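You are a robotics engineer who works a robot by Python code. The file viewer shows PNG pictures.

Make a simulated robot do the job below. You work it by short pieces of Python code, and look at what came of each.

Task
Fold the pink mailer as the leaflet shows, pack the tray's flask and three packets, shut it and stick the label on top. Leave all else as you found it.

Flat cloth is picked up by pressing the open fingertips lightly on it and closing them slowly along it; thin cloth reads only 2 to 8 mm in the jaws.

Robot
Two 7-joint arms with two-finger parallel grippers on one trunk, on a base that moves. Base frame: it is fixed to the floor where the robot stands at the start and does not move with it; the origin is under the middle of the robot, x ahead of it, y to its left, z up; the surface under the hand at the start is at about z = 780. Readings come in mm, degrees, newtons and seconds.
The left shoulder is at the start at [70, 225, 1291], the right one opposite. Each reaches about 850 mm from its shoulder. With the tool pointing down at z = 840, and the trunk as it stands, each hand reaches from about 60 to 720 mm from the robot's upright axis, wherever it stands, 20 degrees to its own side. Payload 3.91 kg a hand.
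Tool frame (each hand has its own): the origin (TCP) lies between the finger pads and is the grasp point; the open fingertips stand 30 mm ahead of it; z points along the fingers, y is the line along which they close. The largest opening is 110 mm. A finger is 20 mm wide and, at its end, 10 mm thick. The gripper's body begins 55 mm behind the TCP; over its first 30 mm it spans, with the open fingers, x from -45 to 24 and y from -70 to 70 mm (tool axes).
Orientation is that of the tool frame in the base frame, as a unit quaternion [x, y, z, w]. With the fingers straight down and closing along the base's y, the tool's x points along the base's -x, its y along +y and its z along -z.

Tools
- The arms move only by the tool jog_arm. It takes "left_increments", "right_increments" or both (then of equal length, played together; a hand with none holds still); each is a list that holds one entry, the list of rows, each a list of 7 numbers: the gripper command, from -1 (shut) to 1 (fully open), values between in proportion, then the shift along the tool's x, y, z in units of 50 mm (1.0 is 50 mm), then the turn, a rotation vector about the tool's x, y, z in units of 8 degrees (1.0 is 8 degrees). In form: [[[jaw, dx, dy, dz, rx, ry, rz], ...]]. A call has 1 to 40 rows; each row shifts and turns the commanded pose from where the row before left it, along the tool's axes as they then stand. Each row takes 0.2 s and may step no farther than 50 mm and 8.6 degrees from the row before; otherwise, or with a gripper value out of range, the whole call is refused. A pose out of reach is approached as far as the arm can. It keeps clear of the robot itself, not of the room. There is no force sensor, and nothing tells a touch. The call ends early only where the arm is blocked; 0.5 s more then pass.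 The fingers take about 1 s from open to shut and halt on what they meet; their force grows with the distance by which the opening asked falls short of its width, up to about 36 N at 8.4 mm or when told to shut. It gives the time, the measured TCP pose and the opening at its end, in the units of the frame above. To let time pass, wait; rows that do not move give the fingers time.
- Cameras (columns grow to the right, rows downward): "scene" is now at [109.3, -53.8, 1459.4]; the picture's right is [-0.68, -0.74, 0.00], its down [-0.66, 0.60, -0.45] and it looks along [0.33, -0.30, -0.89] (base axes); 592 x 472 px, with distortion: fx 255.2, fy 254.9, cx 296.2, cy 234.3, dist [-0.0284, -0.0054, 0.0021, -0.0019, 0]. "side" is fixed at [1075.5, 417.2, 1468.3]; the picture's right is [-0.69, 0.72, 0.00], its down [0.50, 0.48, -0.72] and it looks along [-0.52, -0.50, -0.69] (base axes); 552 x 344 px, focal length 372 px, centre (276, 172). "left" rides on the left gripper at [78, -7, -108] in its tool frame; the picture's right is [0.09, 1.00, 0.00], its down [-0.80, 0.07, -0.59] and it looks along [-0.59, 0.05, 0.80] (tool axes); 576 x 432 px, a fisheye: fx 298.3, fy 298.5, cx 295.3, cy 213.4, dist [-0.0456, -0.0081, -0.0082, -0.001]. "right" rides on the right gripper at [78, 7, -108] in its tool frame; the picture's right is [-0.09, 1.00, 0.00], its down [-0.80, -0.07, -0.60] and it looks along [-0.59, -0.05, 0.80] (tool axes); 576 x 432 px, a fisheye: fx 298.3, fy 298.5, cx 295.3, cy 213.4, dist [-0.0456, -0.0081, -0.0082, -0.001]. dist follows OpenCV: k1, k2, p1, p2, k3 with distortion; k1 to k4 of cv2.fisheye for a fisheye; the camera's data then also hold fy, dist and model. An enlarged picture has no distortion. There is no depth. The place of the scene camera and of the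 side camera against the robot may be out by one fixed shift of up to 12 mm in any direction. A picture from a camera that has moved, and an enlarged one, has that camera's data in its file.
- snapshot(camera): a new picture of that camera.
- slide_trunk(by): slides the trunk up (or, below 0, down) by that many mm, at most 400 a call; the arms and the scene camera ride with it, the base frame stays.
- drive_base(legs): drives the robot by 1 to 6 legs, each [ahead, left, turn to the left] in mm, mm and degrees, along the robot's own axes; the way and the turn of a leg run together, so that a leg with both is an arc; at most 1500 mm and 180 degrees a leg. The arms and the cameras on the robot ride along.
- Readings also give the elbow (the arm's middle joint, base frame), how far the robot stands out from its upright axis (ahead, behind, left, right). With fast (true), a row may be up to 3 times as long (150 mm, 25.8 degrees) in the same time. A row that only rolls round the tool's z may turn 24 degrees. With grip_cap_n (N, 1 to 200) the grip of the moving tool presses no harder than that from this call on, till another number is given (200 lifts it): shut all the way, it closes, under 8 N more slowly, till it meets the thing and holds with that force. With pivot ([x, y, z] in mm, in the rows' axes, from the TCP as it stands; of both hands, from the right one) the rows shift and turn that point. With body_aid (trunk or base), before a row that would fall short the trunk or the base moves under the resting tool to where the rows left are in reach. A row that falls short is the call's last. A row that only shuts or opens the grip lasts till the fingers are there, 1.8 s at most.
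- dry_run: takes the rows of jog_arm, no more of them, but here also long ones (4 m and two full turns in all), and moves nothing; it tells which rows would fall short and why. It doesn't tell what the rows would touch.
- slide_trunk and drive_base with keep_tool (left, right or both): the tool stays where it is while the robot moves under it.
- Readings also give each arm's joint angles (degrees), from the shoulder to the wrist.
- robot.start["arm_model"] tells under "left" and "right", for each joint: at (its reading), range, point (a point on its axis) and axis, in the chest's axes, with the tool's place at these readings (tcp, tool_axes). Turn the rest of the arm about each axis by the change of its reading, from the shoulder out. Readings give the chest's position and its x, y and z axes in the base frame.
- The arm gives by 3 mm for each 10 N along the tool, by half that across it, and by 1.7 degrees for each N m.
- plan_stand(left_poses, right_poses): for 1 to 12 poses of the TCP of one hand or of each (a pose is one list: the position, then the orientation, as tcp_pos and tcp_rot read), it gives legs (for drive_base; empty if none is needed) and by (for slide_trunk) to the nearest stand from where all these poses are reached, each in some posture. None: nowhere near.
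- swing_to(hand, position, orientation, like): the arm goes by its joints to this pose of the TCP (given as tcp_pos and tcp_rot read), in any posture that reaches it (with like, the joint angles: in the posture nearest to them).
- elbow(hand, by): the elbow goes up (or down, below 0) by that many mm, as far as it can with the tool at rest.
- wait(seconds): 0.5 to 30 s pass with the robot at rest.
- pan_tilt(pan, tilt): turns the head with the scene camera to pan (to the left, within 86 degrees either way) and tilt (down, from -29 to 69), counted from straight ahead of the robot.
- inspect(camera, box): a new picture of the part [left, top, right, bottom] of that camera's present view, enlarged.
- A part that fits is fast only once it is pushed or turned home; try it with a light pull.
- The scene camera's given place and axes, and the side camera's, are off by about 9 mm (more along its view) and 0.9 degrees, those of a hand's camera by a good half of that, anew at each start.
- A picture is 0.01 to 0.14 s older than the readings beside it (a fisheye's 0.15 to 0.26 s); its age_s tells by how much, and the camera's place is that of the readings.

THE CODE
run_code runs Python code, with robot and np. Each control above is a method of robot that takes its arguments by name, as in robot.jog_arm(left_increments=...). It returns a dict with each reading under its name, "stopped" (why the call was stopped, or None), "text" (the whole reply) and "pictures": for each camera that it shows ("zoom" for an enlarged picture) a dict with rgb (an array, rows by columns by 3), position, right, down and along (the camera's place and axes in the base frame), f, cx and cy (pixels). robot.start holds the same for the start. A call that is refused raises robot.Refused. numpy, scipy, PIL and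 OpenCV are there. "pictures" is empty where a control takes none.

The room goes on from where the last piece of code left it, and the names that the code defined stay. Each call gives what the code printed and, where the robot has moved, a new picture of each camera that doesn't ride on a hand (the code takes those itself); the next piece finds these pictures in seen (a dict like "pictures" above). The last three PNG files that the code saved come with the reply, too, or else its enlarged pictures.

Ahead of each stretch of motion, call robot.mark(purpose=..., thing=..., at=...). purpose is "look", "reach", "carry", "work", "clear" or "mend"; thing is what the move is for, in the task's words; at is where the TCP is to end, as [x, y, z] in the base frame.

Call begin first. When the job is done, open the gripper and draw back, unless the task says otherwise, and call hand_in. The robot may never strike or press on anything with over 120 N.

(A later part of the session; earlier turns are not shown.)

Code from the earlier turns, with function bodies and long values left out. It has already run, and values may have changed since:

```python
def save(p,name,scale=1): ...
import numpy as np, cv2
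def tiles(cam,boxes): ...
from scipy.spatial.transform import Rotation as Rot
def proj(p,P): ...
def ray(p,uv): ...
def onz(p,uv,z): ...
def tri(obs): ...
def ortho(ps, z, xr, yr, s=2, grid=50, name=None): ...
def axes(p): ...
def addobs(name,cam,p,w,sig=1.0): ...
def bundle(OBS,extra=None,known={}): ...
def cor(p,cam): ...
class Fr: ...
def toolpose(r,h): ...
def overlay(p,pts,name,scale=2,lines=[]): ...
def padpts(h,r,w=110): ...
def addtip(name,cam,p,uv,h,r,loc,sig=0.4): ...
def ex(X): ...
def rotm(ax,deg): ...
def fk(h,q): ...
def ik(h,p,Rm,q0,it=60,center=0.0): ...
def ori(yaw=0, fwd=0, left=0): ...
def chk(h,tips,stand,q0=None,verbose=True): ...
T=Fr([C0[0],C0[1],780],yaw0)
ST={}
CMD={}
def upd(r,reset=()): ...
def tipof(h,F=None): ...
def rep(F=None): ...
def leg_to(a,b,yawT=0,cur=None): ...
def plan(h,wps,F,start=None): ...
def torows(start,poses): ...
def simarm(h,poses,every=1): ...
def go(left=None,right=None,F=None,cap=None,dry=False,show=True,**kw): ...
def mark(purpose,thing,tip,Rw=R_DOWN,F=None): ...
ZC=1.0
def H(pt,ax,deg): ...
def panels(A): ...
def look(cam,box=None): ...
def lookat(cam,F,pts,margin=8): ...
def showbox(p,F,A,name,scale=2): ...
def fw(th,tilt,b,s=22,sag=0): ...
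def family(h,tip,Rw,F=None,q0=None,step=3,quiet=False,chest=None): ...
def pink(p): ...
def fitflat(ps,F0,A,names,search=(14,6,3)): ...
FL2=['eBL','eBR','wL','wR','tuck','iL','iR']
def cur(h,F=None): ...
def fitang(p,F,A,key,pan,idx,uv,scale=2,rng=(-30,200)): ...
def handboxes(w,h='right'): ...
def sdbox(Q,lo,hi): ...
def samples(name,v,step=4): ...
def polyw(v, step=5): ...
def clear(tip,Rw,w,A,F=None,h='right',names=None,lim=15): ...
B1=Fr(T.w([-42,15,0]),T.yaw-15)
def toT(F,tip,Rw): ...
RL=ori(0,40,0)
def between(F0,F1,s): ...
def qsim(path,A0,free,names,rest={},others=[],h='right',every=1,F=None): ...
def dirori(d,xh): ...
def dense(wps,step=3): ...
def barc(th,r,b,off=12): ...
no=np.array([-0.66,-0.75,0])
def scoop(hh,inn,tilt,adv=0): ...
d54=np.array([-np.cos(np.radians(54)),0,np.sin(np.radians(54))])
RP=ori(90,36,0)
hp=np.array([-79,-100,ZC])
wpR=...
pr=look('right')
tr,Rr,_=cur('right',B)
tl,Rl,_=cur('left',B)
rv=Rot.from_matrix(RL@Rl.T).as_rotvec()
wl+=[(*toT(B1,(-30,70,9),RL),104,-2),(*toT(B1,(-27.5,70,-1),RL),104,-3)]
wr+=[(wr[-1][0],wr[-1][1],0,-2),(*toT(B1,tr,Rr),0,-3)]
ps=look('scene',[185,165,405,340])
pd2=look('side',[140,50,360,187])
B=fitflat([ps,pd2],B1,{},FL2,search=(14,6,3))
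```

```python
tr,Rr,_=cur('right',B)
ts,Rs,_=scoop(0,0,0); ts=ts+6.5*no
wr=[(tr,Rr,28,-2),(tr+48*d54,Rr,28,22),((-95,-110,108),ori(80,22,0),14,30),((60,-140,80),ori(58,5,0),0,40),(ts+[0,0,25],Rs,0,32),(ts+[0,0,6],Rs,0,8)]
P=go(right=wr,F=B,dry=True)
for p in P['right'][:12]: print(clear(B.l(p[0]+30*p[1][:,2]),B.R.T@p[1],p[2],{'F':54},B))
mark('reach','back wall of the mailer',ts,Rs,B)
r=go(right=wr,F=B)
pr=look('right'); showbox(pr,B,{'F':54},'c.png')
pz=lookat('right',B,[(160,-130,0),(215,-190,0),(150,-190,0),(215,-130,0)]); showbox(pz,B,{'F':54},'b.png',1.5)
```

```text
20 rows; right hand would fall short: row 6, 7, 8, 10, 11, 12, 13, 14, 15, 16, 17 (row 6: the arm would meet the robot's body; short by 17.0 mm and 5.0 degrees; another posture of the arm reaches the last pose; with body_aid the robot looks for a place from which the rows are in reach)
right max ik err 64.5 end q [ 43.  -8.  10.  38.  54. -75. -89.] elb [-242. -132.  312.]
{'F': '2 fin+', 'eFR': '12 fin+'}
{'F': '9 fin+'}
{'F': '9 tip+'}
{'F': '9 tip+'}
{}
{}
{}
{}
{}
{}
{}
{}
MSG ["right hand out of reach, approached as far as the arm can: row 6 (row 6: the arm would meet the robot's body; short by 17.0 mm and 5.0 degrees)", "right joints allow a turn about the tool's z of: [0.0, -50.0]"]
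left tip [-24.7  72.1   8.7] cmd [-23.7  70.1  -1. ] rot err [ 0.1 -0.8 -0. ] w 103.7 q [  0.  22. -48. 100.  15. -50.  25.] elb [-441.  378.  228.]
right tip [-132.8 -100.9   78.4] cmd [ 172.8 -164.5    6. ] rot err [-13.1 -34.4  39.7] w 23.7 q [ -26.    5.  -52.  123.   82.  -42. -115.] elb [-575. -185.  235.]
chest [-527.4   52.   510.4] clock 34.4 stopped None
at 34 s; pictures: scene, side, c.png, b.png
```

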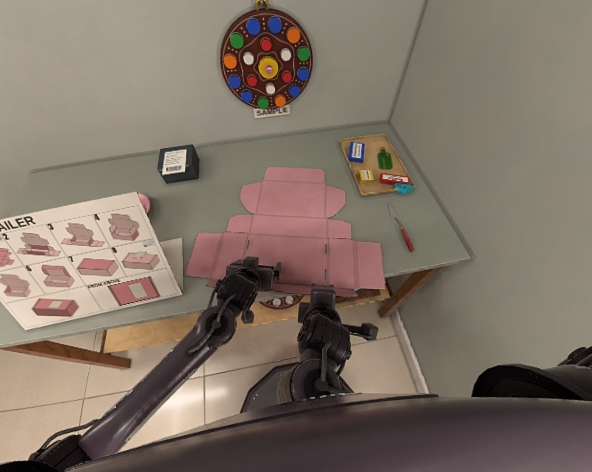

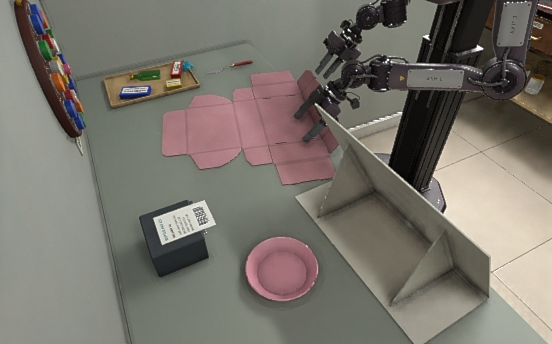

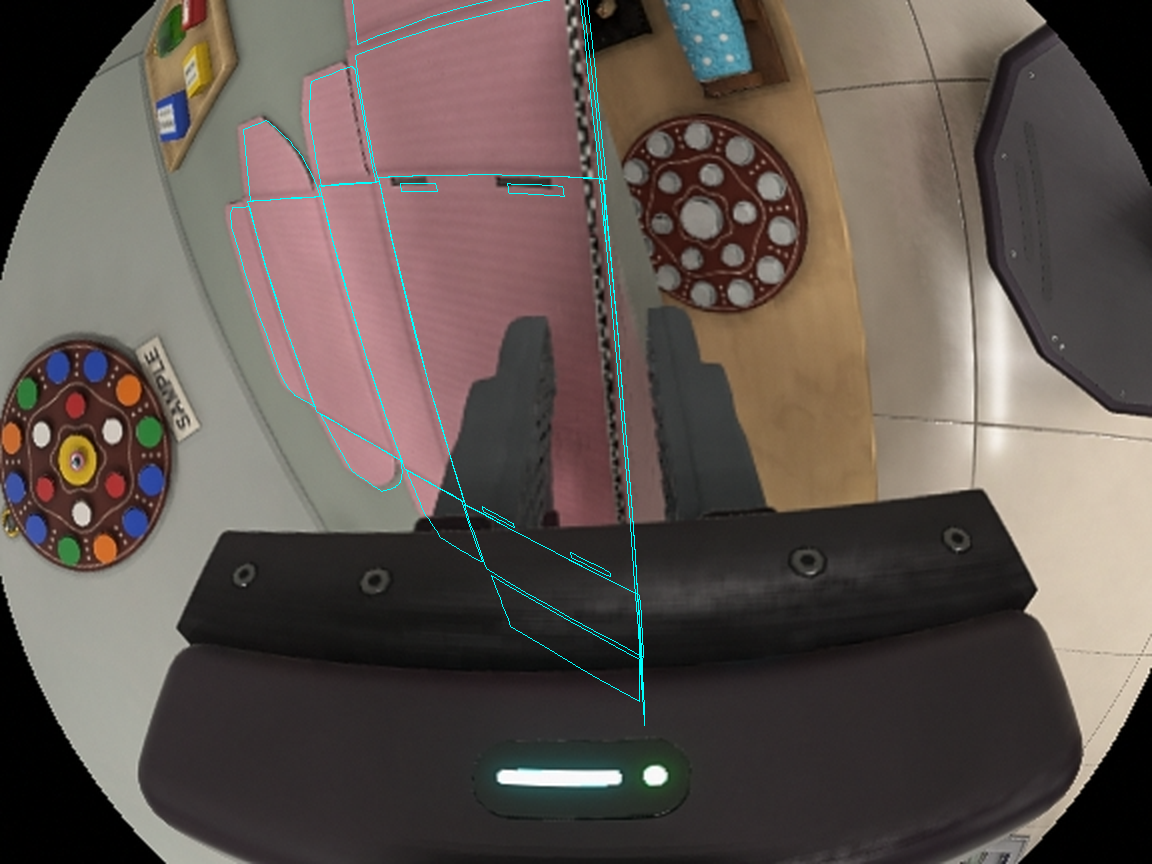

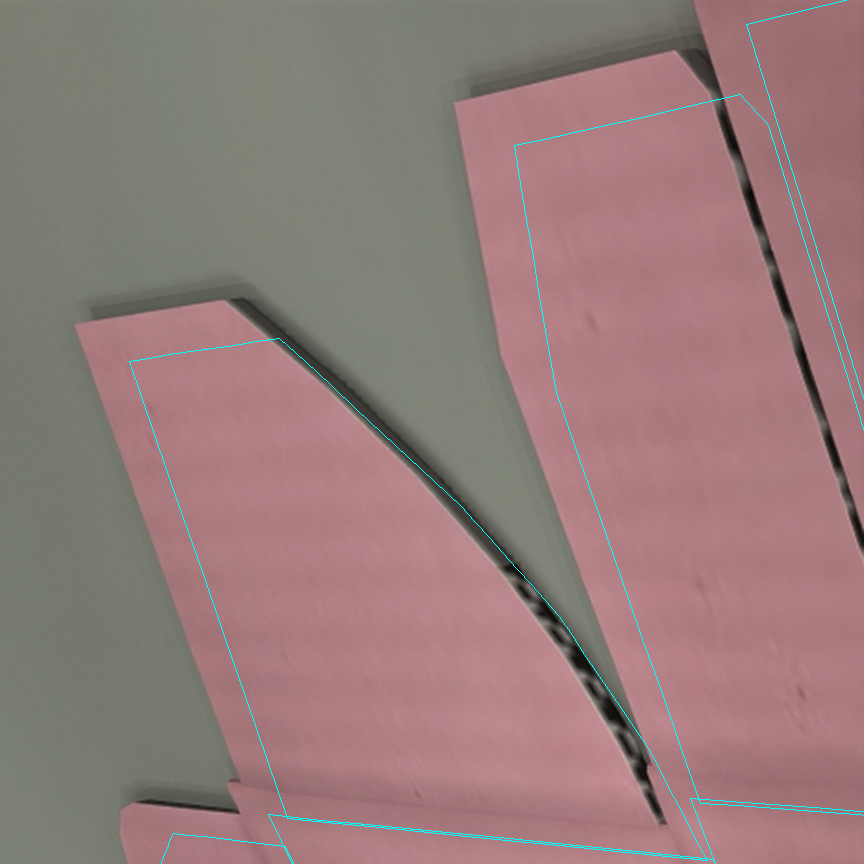

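```python
upd(ST,('right',)); CMD['right'][2]=24.
_go=go
def go(left=None,right=None,F=None,cap=None,dry=False,show=True,force=False,**kw):
    F=F or T
    if dry: return _go(left,right,F,cap,True)
    P={h:plan(h,w,F) for h,w in(('left',left),('right',right)) if w}
    n=max(len(v) for v in P.values())
    for h in P: P[h]+= [P[h][-1]]*(n-len(P[h]))
    step=int(np.ceil(n/40)); idx=list(range(n-1,-1,-step))[::-1]
    t=robot.dry_run(**{h+'_increments':[torows(CMD[h],[P[h][i] for i in idx])] for h in P})['text']
    if 'every row' not in t and not force: raise RuntimeError('dry run: '+t)
    k=int(np.ceil(n/40)); cuts=np.linspace(0,n,k+1).round().astype(int)
    for i0,i1 in zip(cuts[:-1],cuts[1:]):
        args={h+'_increments':[torows(CMD[h],P[h][i0:i1])] for h in P}
        if cap is not None: args['grip_cap_n']=cap
        r=upd(robot.jog_arm(**args,**kw))
        extra=[l for l in r['text'].split('\n') if not any(l.startswith(s) for s in('clock','left_','right_','trunk travel','robot x','stands out','chest','head pan')) and 'joints allow' not in l]
        if extra: print('MSG',extra)
        if r['stopped'] or 'out of reach' in r['text']:
            for h in P: CMD[h][2]=P[h][i1-1][2]
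            upd(r,list(P)); print('STOPPED',r['stopped']); rep(F); raise RuntimeError('stopped')
        for h in P: CMD[h]=list(P[h][i1-1])
    if show: rep(F)
    return r
tr,Rr,_=cur('right',B)
_=family('right',tr,Rr,B)
for name,wr in {'a':[((-120,-140,108),ori(90,25,0),14,30),((-20,-175,90),ori(75,8,0),0,40),(ts+[0,0,25],Rs,0,32)],
                'b':[((-120,-170,105),ori(90,20,20),14,30),((20,-190,80),ori(70,8,15),0,40),(ts+[0,0,25],Rs,0,32)],
                'c':[((-110,-130,105),ori(70,20,25),14,30),((40,-165,70),ori(55,8,15),0,40),(ts+[0,0,25],Rs,0,32)]}.items():
    print(name); go(right=wr,F=B,dry=True)
```

```text
right [-132.8 -100.9   78.4] err 0.0 14
   [ -24.    7.  -52.  123.   83.  -43. -114.] elb [-573. -189.  233.] j5 [-386.   24.  274.]
   [ -28.    3.  -49.  123.   78.  -40. -116.] elb [-590. -172.  240.] j5 [-385.   24.  277.]
   [ -35.   -5.  -43.  124.   70.  -36. -119.] elb [-621. -133.  259.] j5 [-383.   23.  283.]
   [ -37.   -7.  -42.  125.   68.  -34. -120.] elb [-627. -123.  265.] j5 [-382.   23.  285.]
   [ -40.  -11.  -39.  125.   63.  -32. -123.] elb [-638. -102.  278.] j5 [-381.   23.  288.]
   [ -44.  -15.  -37.  125.   59.  -30. -125.] elb [-646.  -80.  293.] j5 [-380.   23.  291.]
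   [ -47.  -20.  -35.  126.   54.  -28. -127.] elb [-652.  -58.  308.] j5 [-378.   22.  293.]
a
13 rows; right hand would fall short: row 1, 2, 4, 5, 6, 7, 8, 9, 10, 11, 12, 13 (row 1: the arm would meet the robot's body; short by 27.0 mm and 6.0 degrees; another posture of the arm reaches the last pose; with body_aid the robot looks for a place from which the rows are in reach)
right max ik err 57.9 end q [ 42.  -6.   4.  43.  55. -81. -87.] elb [-247. -139.  302.]
b
14 rows; right hand would fall short: row 1, 2, 3, 4, 5, 6, 7, 8, 10, 11, 12, 13, 14 (row 1: the arm would meet the robot's body; short by 20.0 mm and 6.0 degrees; another posture of the arm reaches the last pose; with body_aid the robot looks for a place from which the rows are in reach)
right max ik err 26.1 end q [ 33.  -0.   0.  56.  15. -89. -48.] elb [-278. -168.  273.]
c
15 rows; right hand would fall short: row 1, 2, 3, 4, 5, 6, 7, 8, 9, 10, 12, 13, 14, 15 (row 1: the arm would meet the robot's body; short by 9.0 mm and 7.0 degrees; another posture of the arm reaches the last pose; with body_aid the robot looks for a place from which the rows are in reach)
right max ik err 18.0 end q [ 33.   1.   2.  56.  -3. -89. -33.] elb [-280. -176.  271.]
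at 34 s; pictures: scene, side
```

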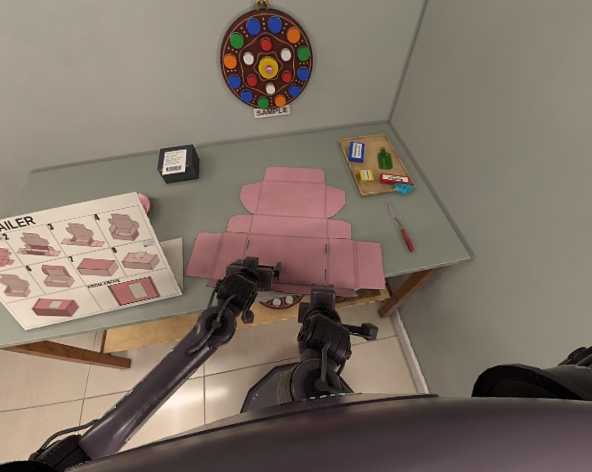

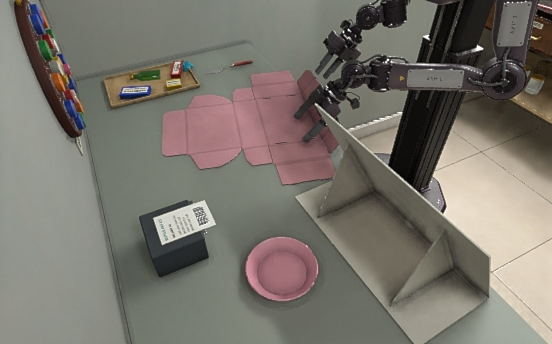

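```python
def tryp(h,w,F):
    P=plan(h,w,F); t=robot.dry_run(**{h+'_increments':[torows(CMD[h],P)]})['text']; s=simarm(h,P)
    print(len(P),t[:210],'| ik %.1f'%max(x[1] for x in s),s[-1][0].round(0),T.l(s[-1][2][3]).round(0))
for name,wr in {'right':[(tr+[0,-60,0],Rr,24,20)],'fwd':[(tr+[40,0,15],Rr,24,20)],'up':[(tr+[0,0,30],Rr,24,20)],'lean':[(tr,ori(90,36,20),24,20)],
  'd':[(tr+[0,-70,5],ori(90,36,15),14,25),((-90,-210,105),ori(80,25,25),0,35),((60,-200,70),ori(60,12,20),0,40),(ts+[0,0,25],Rs,0,32)],
  'e':[(tr+[0,-90,5],ori(90,36,25),14,25),((-60,-230,100),ori(75,20,35),0,35),((100,-200,60),ori(55,10,22),0,40),(ts+[0,0,25],Rs,0,32)]}.items():
    print(name,end=' '); tryp('right',wr,B)
```

```text
right 3 every row is in reach | ik 0.0 [ -34.   15.  -44.  131.   72.  -45. -107.] [-612. -235.  260.]
fwd 3 right hand would fall short: row 2, 3 (row 2: the arm would meet the robot's body; short by 15.0 mm and 0.0 degrees; another posture of the arm reaches the last pose; with body_aid the robot looks for a place f | ik 0.0 [ -24.   -2.  -43.  123.   79.  -44. -124.] [-568. -144.  232.]
up 2 right hand would fall short: row 1, 2 (row 1: the arm would meet the robot's body; short by 15.0 mm and 0.0 degrees; another posture of the arm reaches the last pose; with body_aid the robot looks for a place f | ik 0.0 [ -31.   -4.  -48.  128.   81.  -37. -127.] [-603. -136.  248.]
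lean 3 every row is in reach | ik 0.0 [-35.  26. -41. 132.  41. -45. -64.] [-607. -291.  278.]
d 14 every row is in reach | ik 0.0 [ 57.  16. -40.  29. -74. -47.  47.] [-207. -241.  367.]
e 17 every row is in reach | ik 0.1 [ 60.  17. -49.  28. -74. -39.  51.] [-201. -241.  378.]
at 34 s; pictures: scene, side
```

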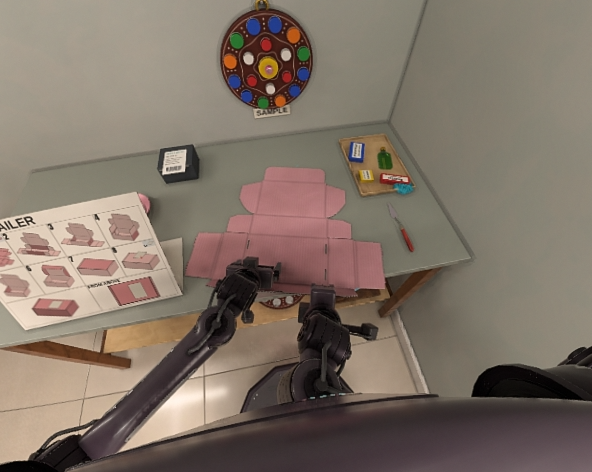

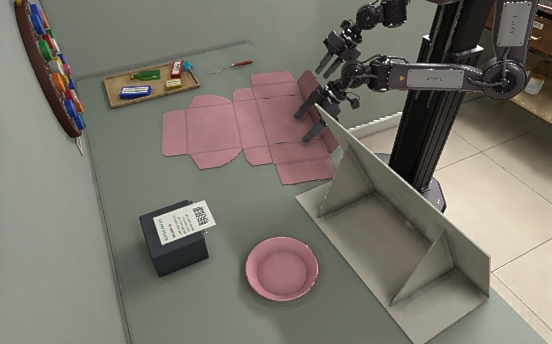

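```python
def bk():
    return [scoop(26,5,30),scoop(38,7,48,12),
    (barc(25,104,-138),dirori((-.30,-.76,.55),(-.8,-.1,-.5)),0),
    (barc(45,104,-133),dirori((-.15,-.85,.51),(-1,0,0)),0),
    (barc(65,100,-125),dirori((-.08,-.86,.50),(-1,0,0)),0),
    (barc(85,90,-112),dirori((-.05,-.86,.50),(-1,0,0)),0),
    (barc(100,80,-104),dirori((-.05,-.86,.50),(-1,0,0)),0),
    (barc(115,73,-102),dirori((-.06,-.86,.50),(-1,0,0)),0),
    (barc(130,69,-102),dirori((-.06,-.86,.50),(-1,0,0)),0),
    (barc(148,66,-102),dirori((-.06,-.86,.50),(-1,0,0)),0)]
BK=bk()
wr=[(tr+[0,-70,7],ori(90,36,15),14,25),((-90,-205,108),ori(80,25,22),0,35),((60,-195,70),ori(60,12,18),0,40),(ts+[0,0,25],Rs,0,32),(ts+[0,0,5],Rs,0,8)]
go(right=wr+[scoop(0,0,0),scoop(15,2,10)]+BK,F=B,dry=True)
for p in plan('right',wr,B)[:9]: print(clear(B.l(p[0]+30*p[1][:,2]),B.R.T@p[1],p[2],{'F':54},B))
```

```text
45 rows; every row is in reach
right max ik err 0.0 end q [  8.  33. -13.  77. -66.   6.  93.] elb [-404. -332.  265.]
{}
{}
{}
{}
{}
{}
{}
{}
{}
at 34 s; pictures: scene, side
```

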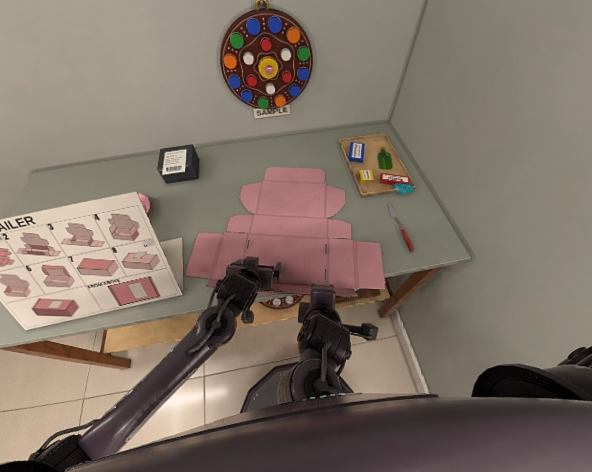

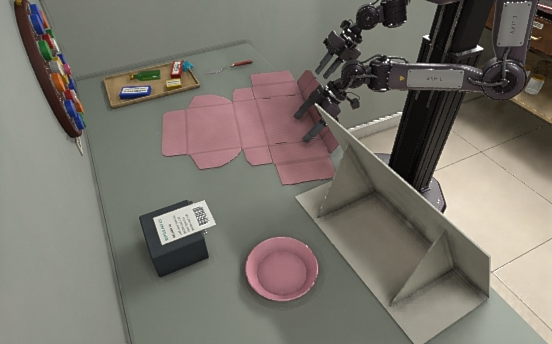

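```python
PR_old=(pr,pz,B)
mark('reach','back wall of the mailer',ts,Rs,B)
r=go(right=wr,F=B)
pr=look('right'); showbox(pr,B,{'F':54},'c.png')
pz=lookat('right',B,[(150,-135,0),(205,-185,0),(150,-185,0),(205,-135,0)]); showbox(pz,B,{'F':54},'b.png',1.2)
pd=lookat('side',B,[(130,-110,0),(230,-210,0),(130,-210,60),(230,-110,0)]); overlay(cor(pd,'side') if False else pd,padpts('right',ST,20),'a.png',2,[B.w(np.vstack([v,v[:1]])) for v in panels({}).values()])
```

```text
left tip [-24.8  71.6   8.9] cmd [-23.7  70.1  -1. ] rot err [ 0.1 -0.8  0.1] w 103.7 q [  0.  22. -48. 100.  15. -50.  25.] elb [-442.  378.  230.]
right tip [ 175.2 -163.5    4.4] cmd [ 172.8 -164.5    5. ] rot err [ 0.1  0.1 -0.2] w 0.1 q [ 58.  15. -43.  24. -69. -43.  44.] elb [-202. -235.  368.]
chest [-524.8   51.5  512.2] clock 39.0 stopped None
at 39 s; pictures: scene, side, c.png, b.png, a.png
```

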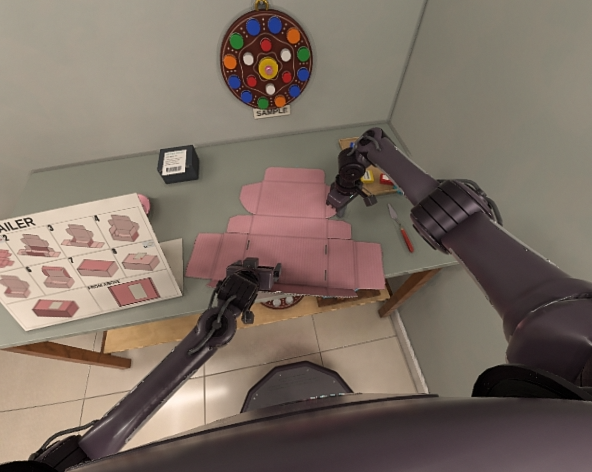

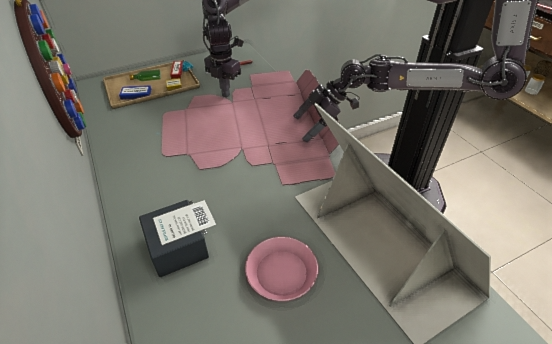

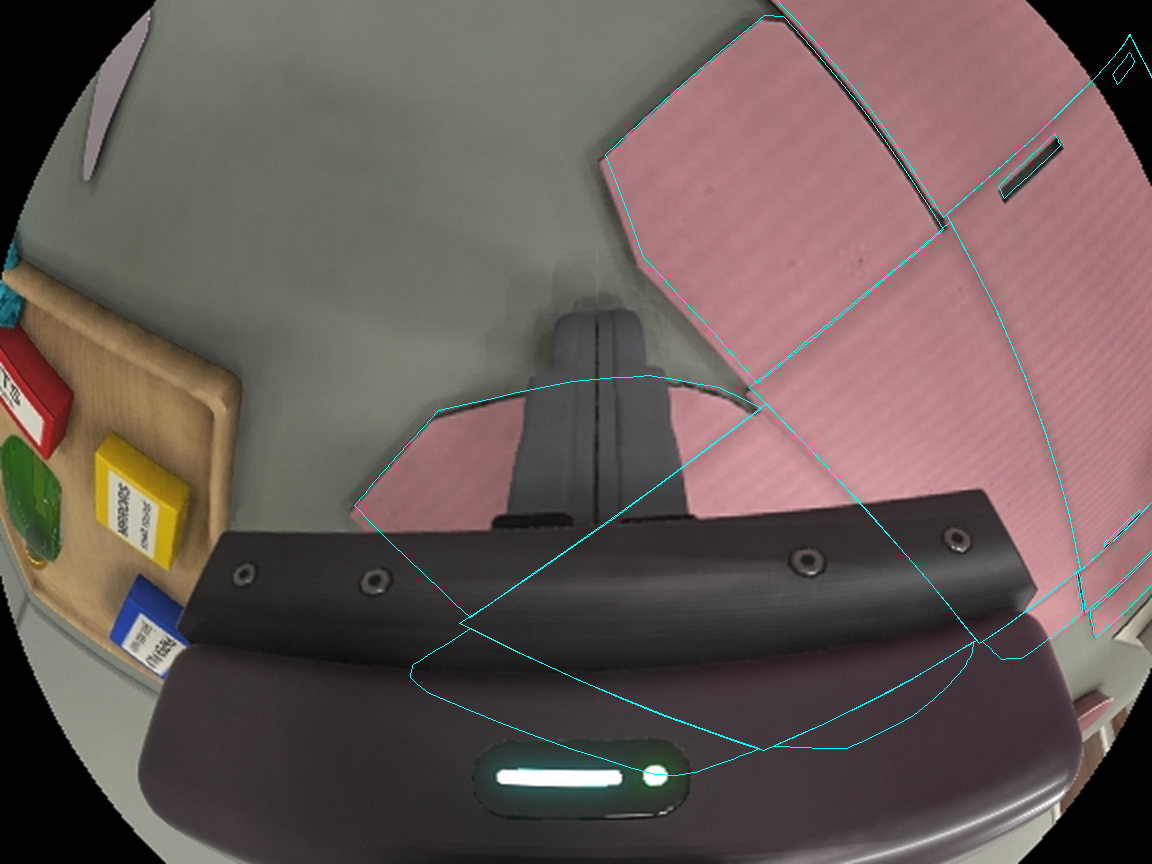

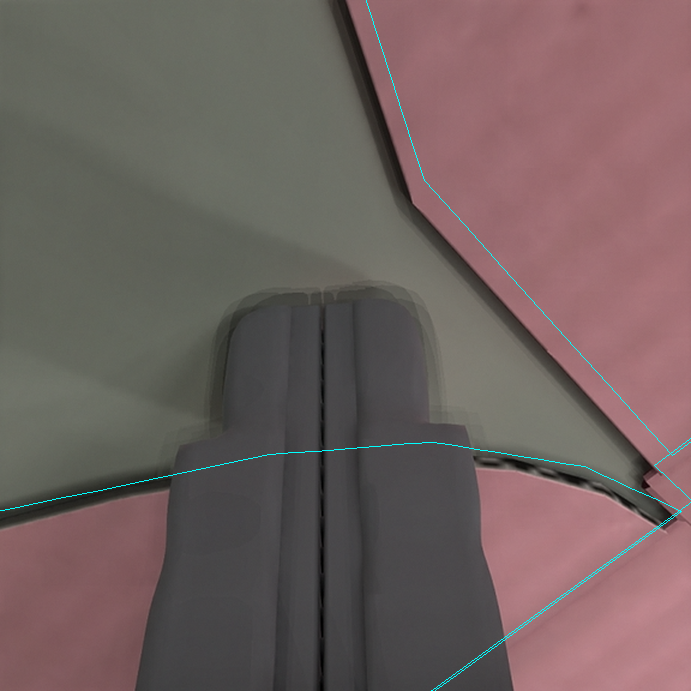

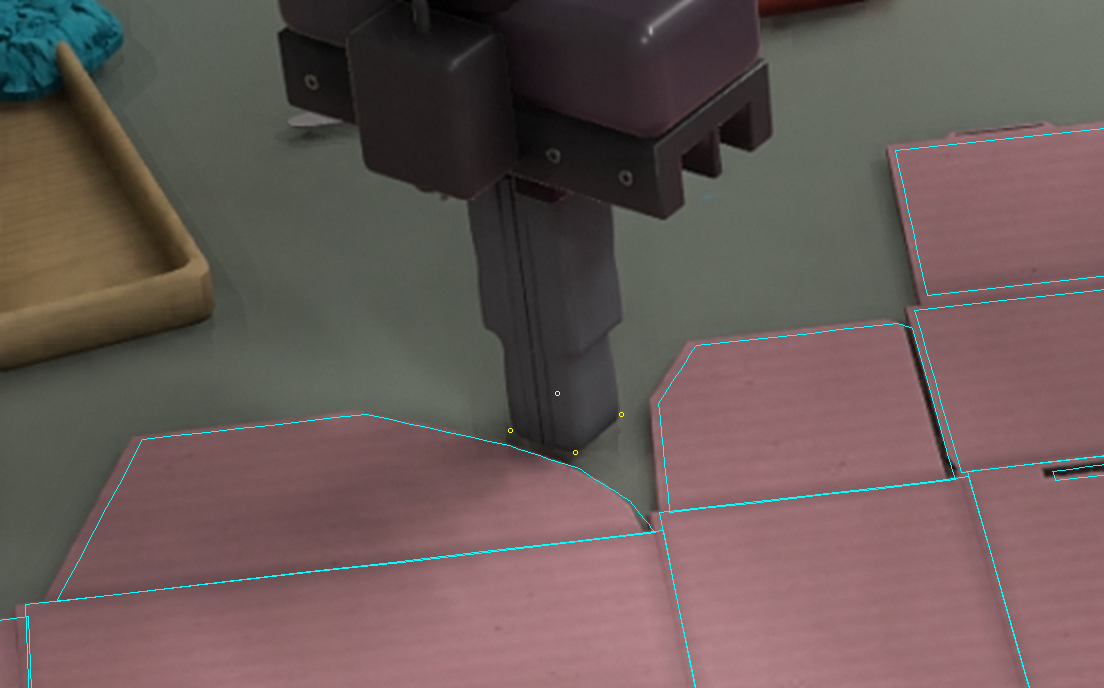

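```python
pd2=look('side',[140,50,360,187])
Bs=fitflat([pd2],B,{},FL2,search=(6,3)); Br=fitflat([pr],B,{},['eBR','wR'],search=(4,3))
B=Bs
def cmdframe(h,F):
    # frame in which a commanded point lands on the wanted point, given the present free-air offset
    p,Rm=toolpose(ST,h); c=CMD[h]; return Fr(F.o-((p+30*Rm[:,2])-(c[0]+30*c[1][:,2])),F.yaw)
BR=cmdframe('right',B); print(B.l(BR.o), tipof('right',B))
t0,_,_=cur('right',BR)
def sc(hh,inn,tilt,adv=0,n=-1,back=0):
    t,Rw,w=scoop(hh,inn,tilt,adv); return (t+back*no,Rw,0,n)
wr=[(np.array([t0[0],t0[1],-1]),Rs,0,-2),sc(-0.8,0,0,n=-3),sc(-0.8,0,0),sc(3,0.3,0),sc(7,0.8,2),sc(12,1.8,7),sc(17,3,14),sc(22,4.2,21),sc(27,5.5,28)]
mark('work','back wall of the mailer',BK[-1][0],BK[-1][1],B)
r=go(right=wr,F=BR)
pd=lookat('side',B,[(70,-110,0),(330,-210,0),(70,-210,80),(330,-60,60)]); showbox(pd,B,{'B':8,'wR':20,'F':54},'a.png')
pr=look('right'); showbox(pr,B,{'B':8,'wR':20,'F':54},'c.png')
```

```text
box at [-43.67, 15.37, -14.56] n 180 med res 0.38
box at [-43.12, 15.25, -14.57] n 27 med res 0.07
[-2.4 -1.   0.6] [ 173.1 -163.6    4.4]
left tip [-23.5  72.8   8.3] cmd [-22.8  71.3  -1.6] rot err [ 0.  -0.9  0.3] w 103.7 q [  0.  22. -48. 100.  15. -50.  25.] elb [-442.  378.  230.]
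right tip [ 179.5 -151.3   23.3] cmd [ 177.8 -153.3   22.3] rot err [ 0.2 -0.1  0. ] w 0.1 q [ 33.  35. -36.  68. -53. -27.  46.] elb [-305. -335.  310.]
chest [-525.4   50.9  513.3] clock 41.9 stopped None
at 42 s; pictures: scene, side, a.png, c.png
```

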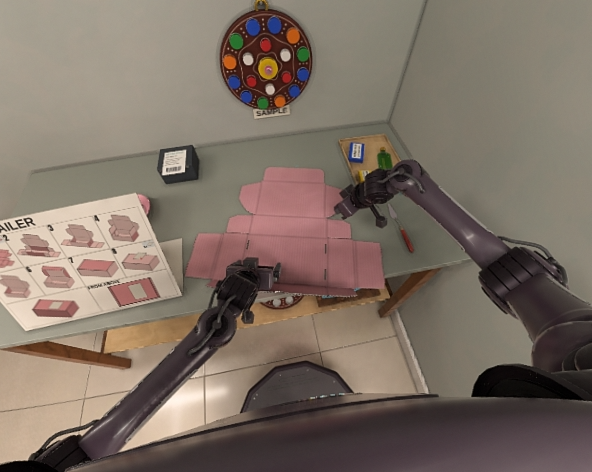

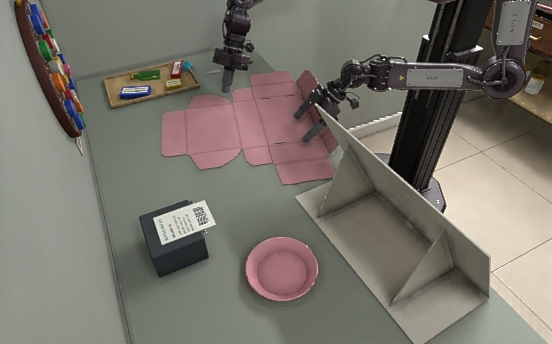

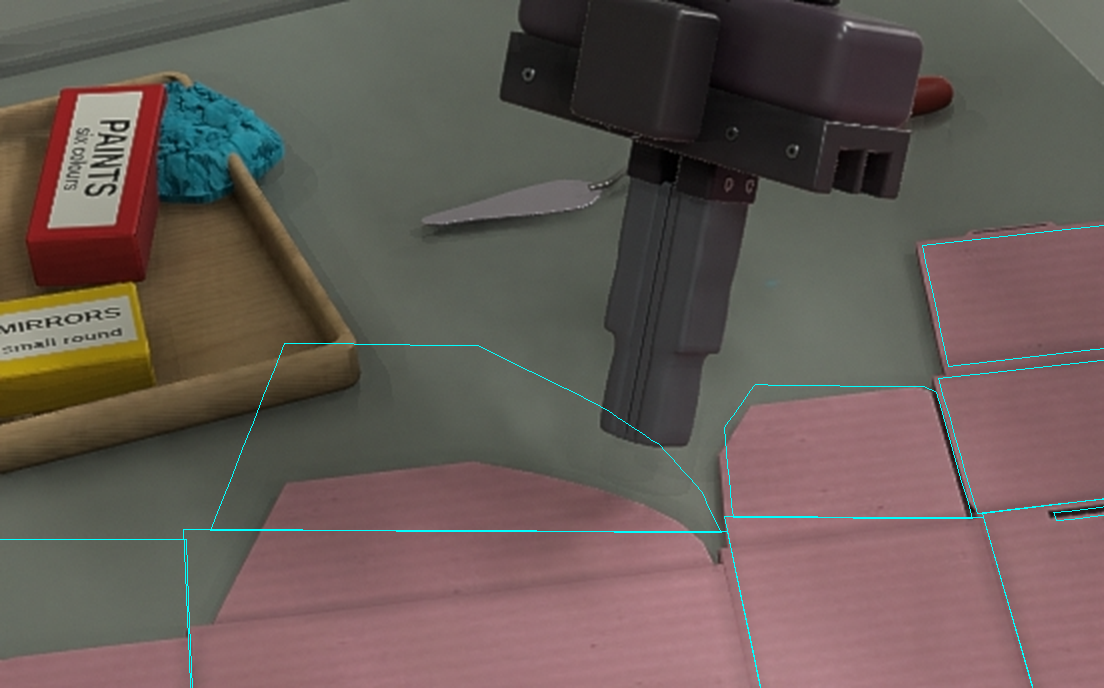

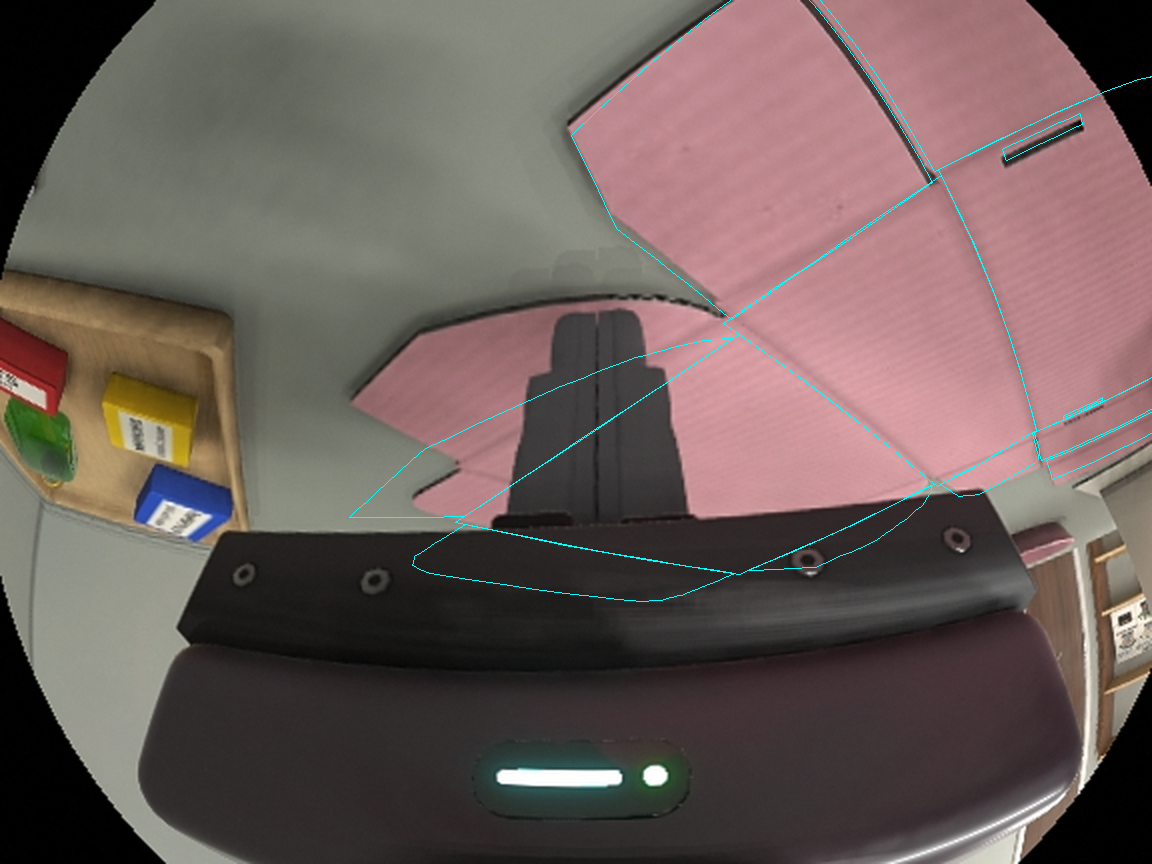

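```python
pd2=look('side',[140,50,360,187])
Bs=fitflat([pd2],B,{},['eBL','eBR','wL','tuck','iL','iR'],search=(6,3))
showbox(pd,Bs,{'F':54},'a.png')
pz=lookat('right',B,[(150,-115,0),(290,-185,0),(150,-185,0),(290,-135,0)]); showbox(pz,Bs,{'F':54},'b.png',1.2)
```

```text
box at [-42.78, 15.47, -14.35] n 157 med res 0.31
at 42 s; pictures: a.png, b.png
```

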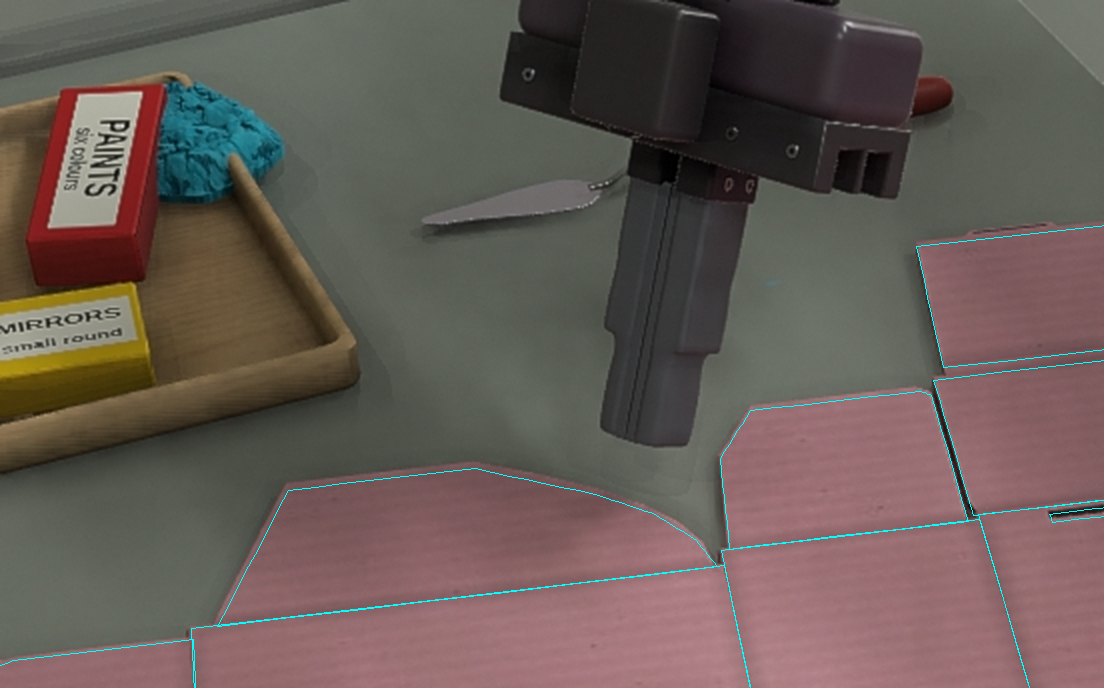

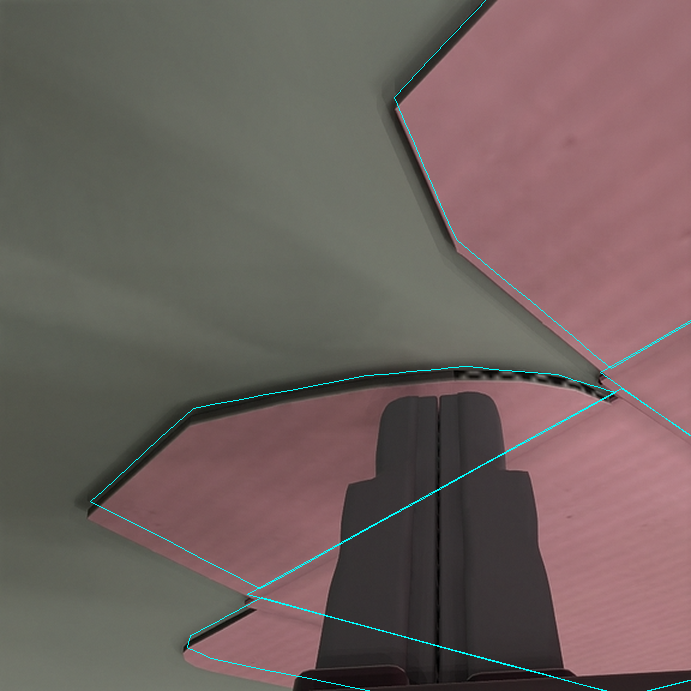

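```python
B=Bs; BR=Fr(B.w([-2.1,-1.4,0]),B.yaw)
wr=[sc(14,0,8,n=-3,back=6),sc(3,0,0,n=-2,back=6.5),sc(-1,0,0,n=-2,back=6),sc(-1,0,0,n=-5,back=-5.5)]
mark('mend','back wall of the mailer',wr[-1][0],Rs,B)
r=go(right=wr,F=BR); rep(B)
pd2=look('side',[140,50,360,187])
Bs=fitflat([pd2],B,{},['eBL','eBR','wL','tuck','iL','iR'],search=(8,3))
pd=lookat('side',B,[(150,-130,0),(230,-190,0),(150,-190,30),(230,-130,0)],2); showbox(pd,Bs,{'F':54},'a.png'); print(tipof('right',Bs))
```

```text
left tip [-23.1  74.2   8.8] cmd [-23.7  71.4  -1. ] rot err [-0.  -1.   0.4] w 103.7 q [  0.  22. -48. 100.  16. -50.  25.] elb [-445.  378.  230.]
right tip [ 180.  -158.     0.1] cmd [ 180.7 -155.5   -1. ] rot err [-0.2  0.4 -0.1] w 0.1 q [ 61.  11. -43.  15. -65. -43.  38.] elb [-190. -215.  378.]
chest [-527.5   50.8  510.2] clock 44.5 stopped None
left tip [-25.2  72.8   8.8] cmd [-25.8  70.   -1. ] rot err [-0.  -1.   0.4] w 103.7 q [  0.  22. -48. 100.  16. -50.  25.] elb [-445.  378.  230.]
right tip [ 177.9 -159.4    0.1] cmd [ 178.6 -156.9   -1. ] rot err [-0.2  0.4 -0.1] w 0.1 q [ 61.  11. -43.  15. -65. -43.  38.] elb [-190. -215.  378.]
chest [-527.5   50.8  510.2] clock 44.5 stopped None
box at [-41.72, 15.73, -13.96] n 160 med res 0.32
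[ 175.8 -161.1    0.1]
at 45 s; pictures: scene, side, a.png
```

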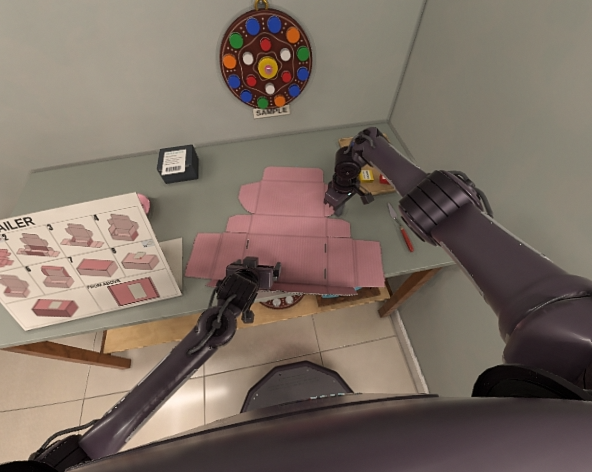

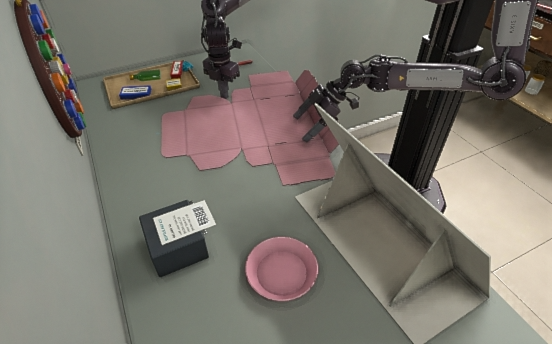

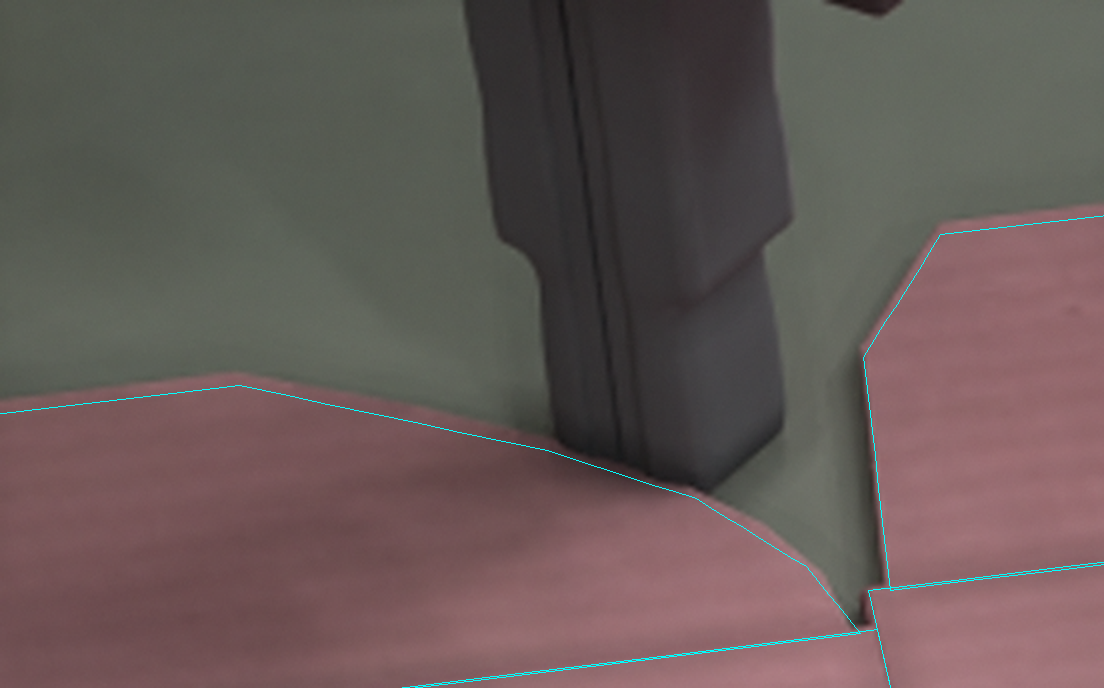

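```python
wr=[sc(1,0.2,0,back=-5.5),sc(3,0.5,0,back=-5.5),sc(5.5,0.8,1,back=-5.5),sc(8,1.2,2,back=-5.5),sc(11,1.8,4,back=-5.5)]
mark('work','back wall of the mailer',BK[-1][0],BK[-1][1],B)
r=go(right=wr,F=BR)
pd=lookat('side',B,[(70,-110,0),(330,-210,0),(70,-210,50),(330,-60,30)]); showbox(pd,Bs,{'F':54},'a.png')
pz=lookat('right',B,[(150,-115,0),(290,-185,0),(150,-185,0),(290,-135,0)]); showbox(pz,Bs,{'F':54},'b.png',1.2)
```

```text
left tip [-22.2  72.4   9.4] cmd [-23.7  71.4  -1. ] rot err [-0.  -0.9  0.8] w 103.6 q [  1.  22. -49. 100.  16. -50.  25.] elb [-445.  378.  230.]
right tip [ 181.5 -152.5    9.3] cmd [ 180.7 -153.7   10.3] rot err [ 0.2 -0.1  0.1] w 0.1 q [ 56.  17. -43.  31. -69. -41.  46.] elb [-208. -249.  358.]
chest [-524.5   51.6  510.5] clock 46.0 stopped None
at 46 s; pictures: scene, side, a.png, b.png
```

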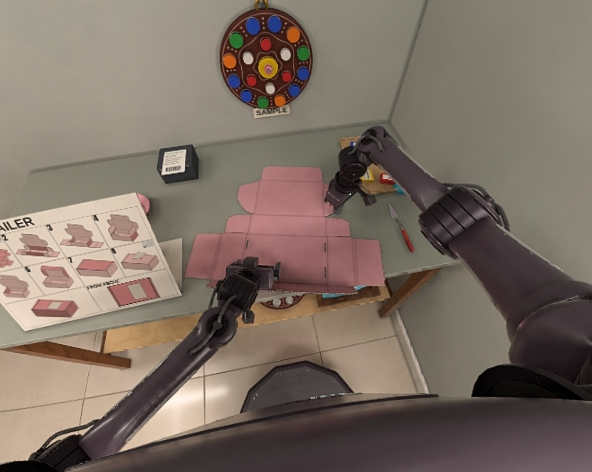

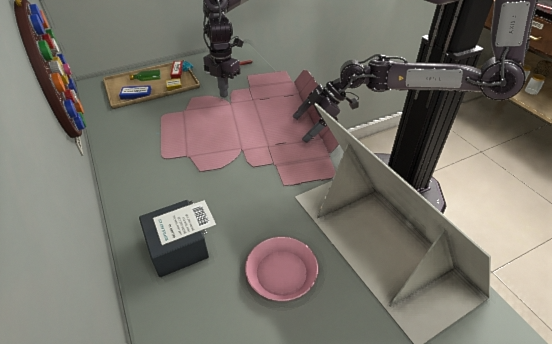

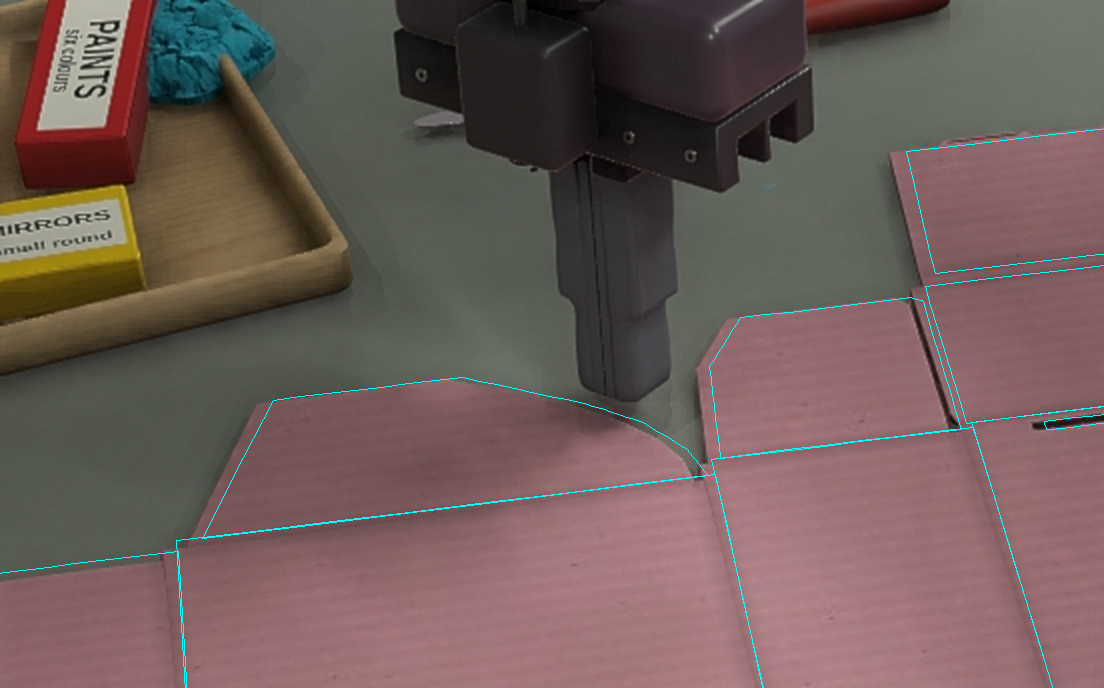

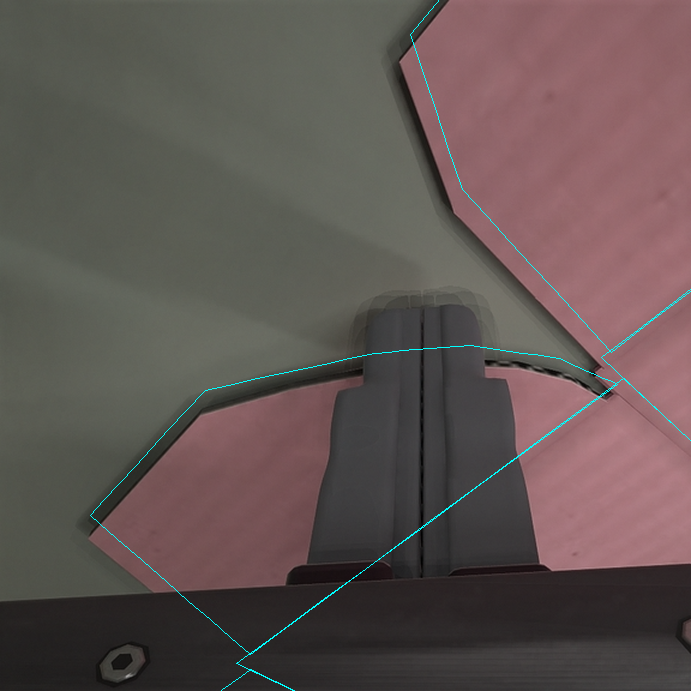

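```python
pd2=look('side',[140,50,360,187])
B=fitflat([pd2],Bs,{},FL2,search=(8,4,3))
pd=look('side',[240,75,380,162]); showbox(pd,B,{'F':54},'a.png')
def fpress(th,b=66,r=63,tilt=40):
    t=np.radians(th); Rw=ori(0,tilt,0)
    E=np.array([-79,b,ZC])+r*np.array([-np.cos(t),0,np.sin(t)])+1.25*np.array([np.sin(t),0,np.cos(t)])
    return E-10*Rw[:,0],Rw
tl,Rl,_=cur('left',B); tr,Rr,_=cur('right',B)
RW=dirori((-.22,-.82,.53),(-.9,0,-.4))
wl=[(tl+[-6,0,18],Rl,104,-2),(fpress(62)[0]+[0,0,2],RL,60,-5),(*fpress(56),60,-2)]+[(*fpress(th),60,-1) for th in (50,44,38,32,26,20)]
wr=[((174,-182,26),dirori((-.3,-.4,.85),(-.75,-.5,-.4)),0,-4),((178,-220,24),RW,0,-6)]
go(left=wl,right=wr+[((180,-142,24),RW,0,20)],F=B,dry=True)
for p in plan('left',wl,B)[:9]: print(clear(B.l(p[0]+30*p[1][:,2]),B.R.T@p[1],p[2],{'F':54},B,'left',names=['F','eFL']))
for p in plan('right',wr,B): print(clear(B.l(p[0]+30*p[1][:,2]),B.R.T@p[1],p[2],{'F':54},B,lim=12))
```

```text
box at [-39.79, 15.91, -13.21] n 183 med res 0.39
15 rows; every row is in reach
left max ik err 0.0 end q [ -6.  34. -61. 117.  38. -52.  19.] elb [-478.  434.  253.]
right max ik err 0.1 end q [ 46.  26. -32.  21. -65.  18.  54.] elb [-247. -291.  334.]
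{'F': '6 body', 'eFL': '9 body', 'z': '2 tip+'}
{'F': '13 rail', 'z': '11 tip+'}
{'F': '12 rail', 'eFL': '14 rail'}
{}
{}
{'F': '12 fin-', 'eFL': '14 fin+'}
{'F': '9 tip-'}
{'F': '5 tip-'}
{'F': '1 tip-'}
{}
{}
{}
{}
{}
{}
{}
{}
{}
{}
at 46 s; pictures: scene, side, a.png
```

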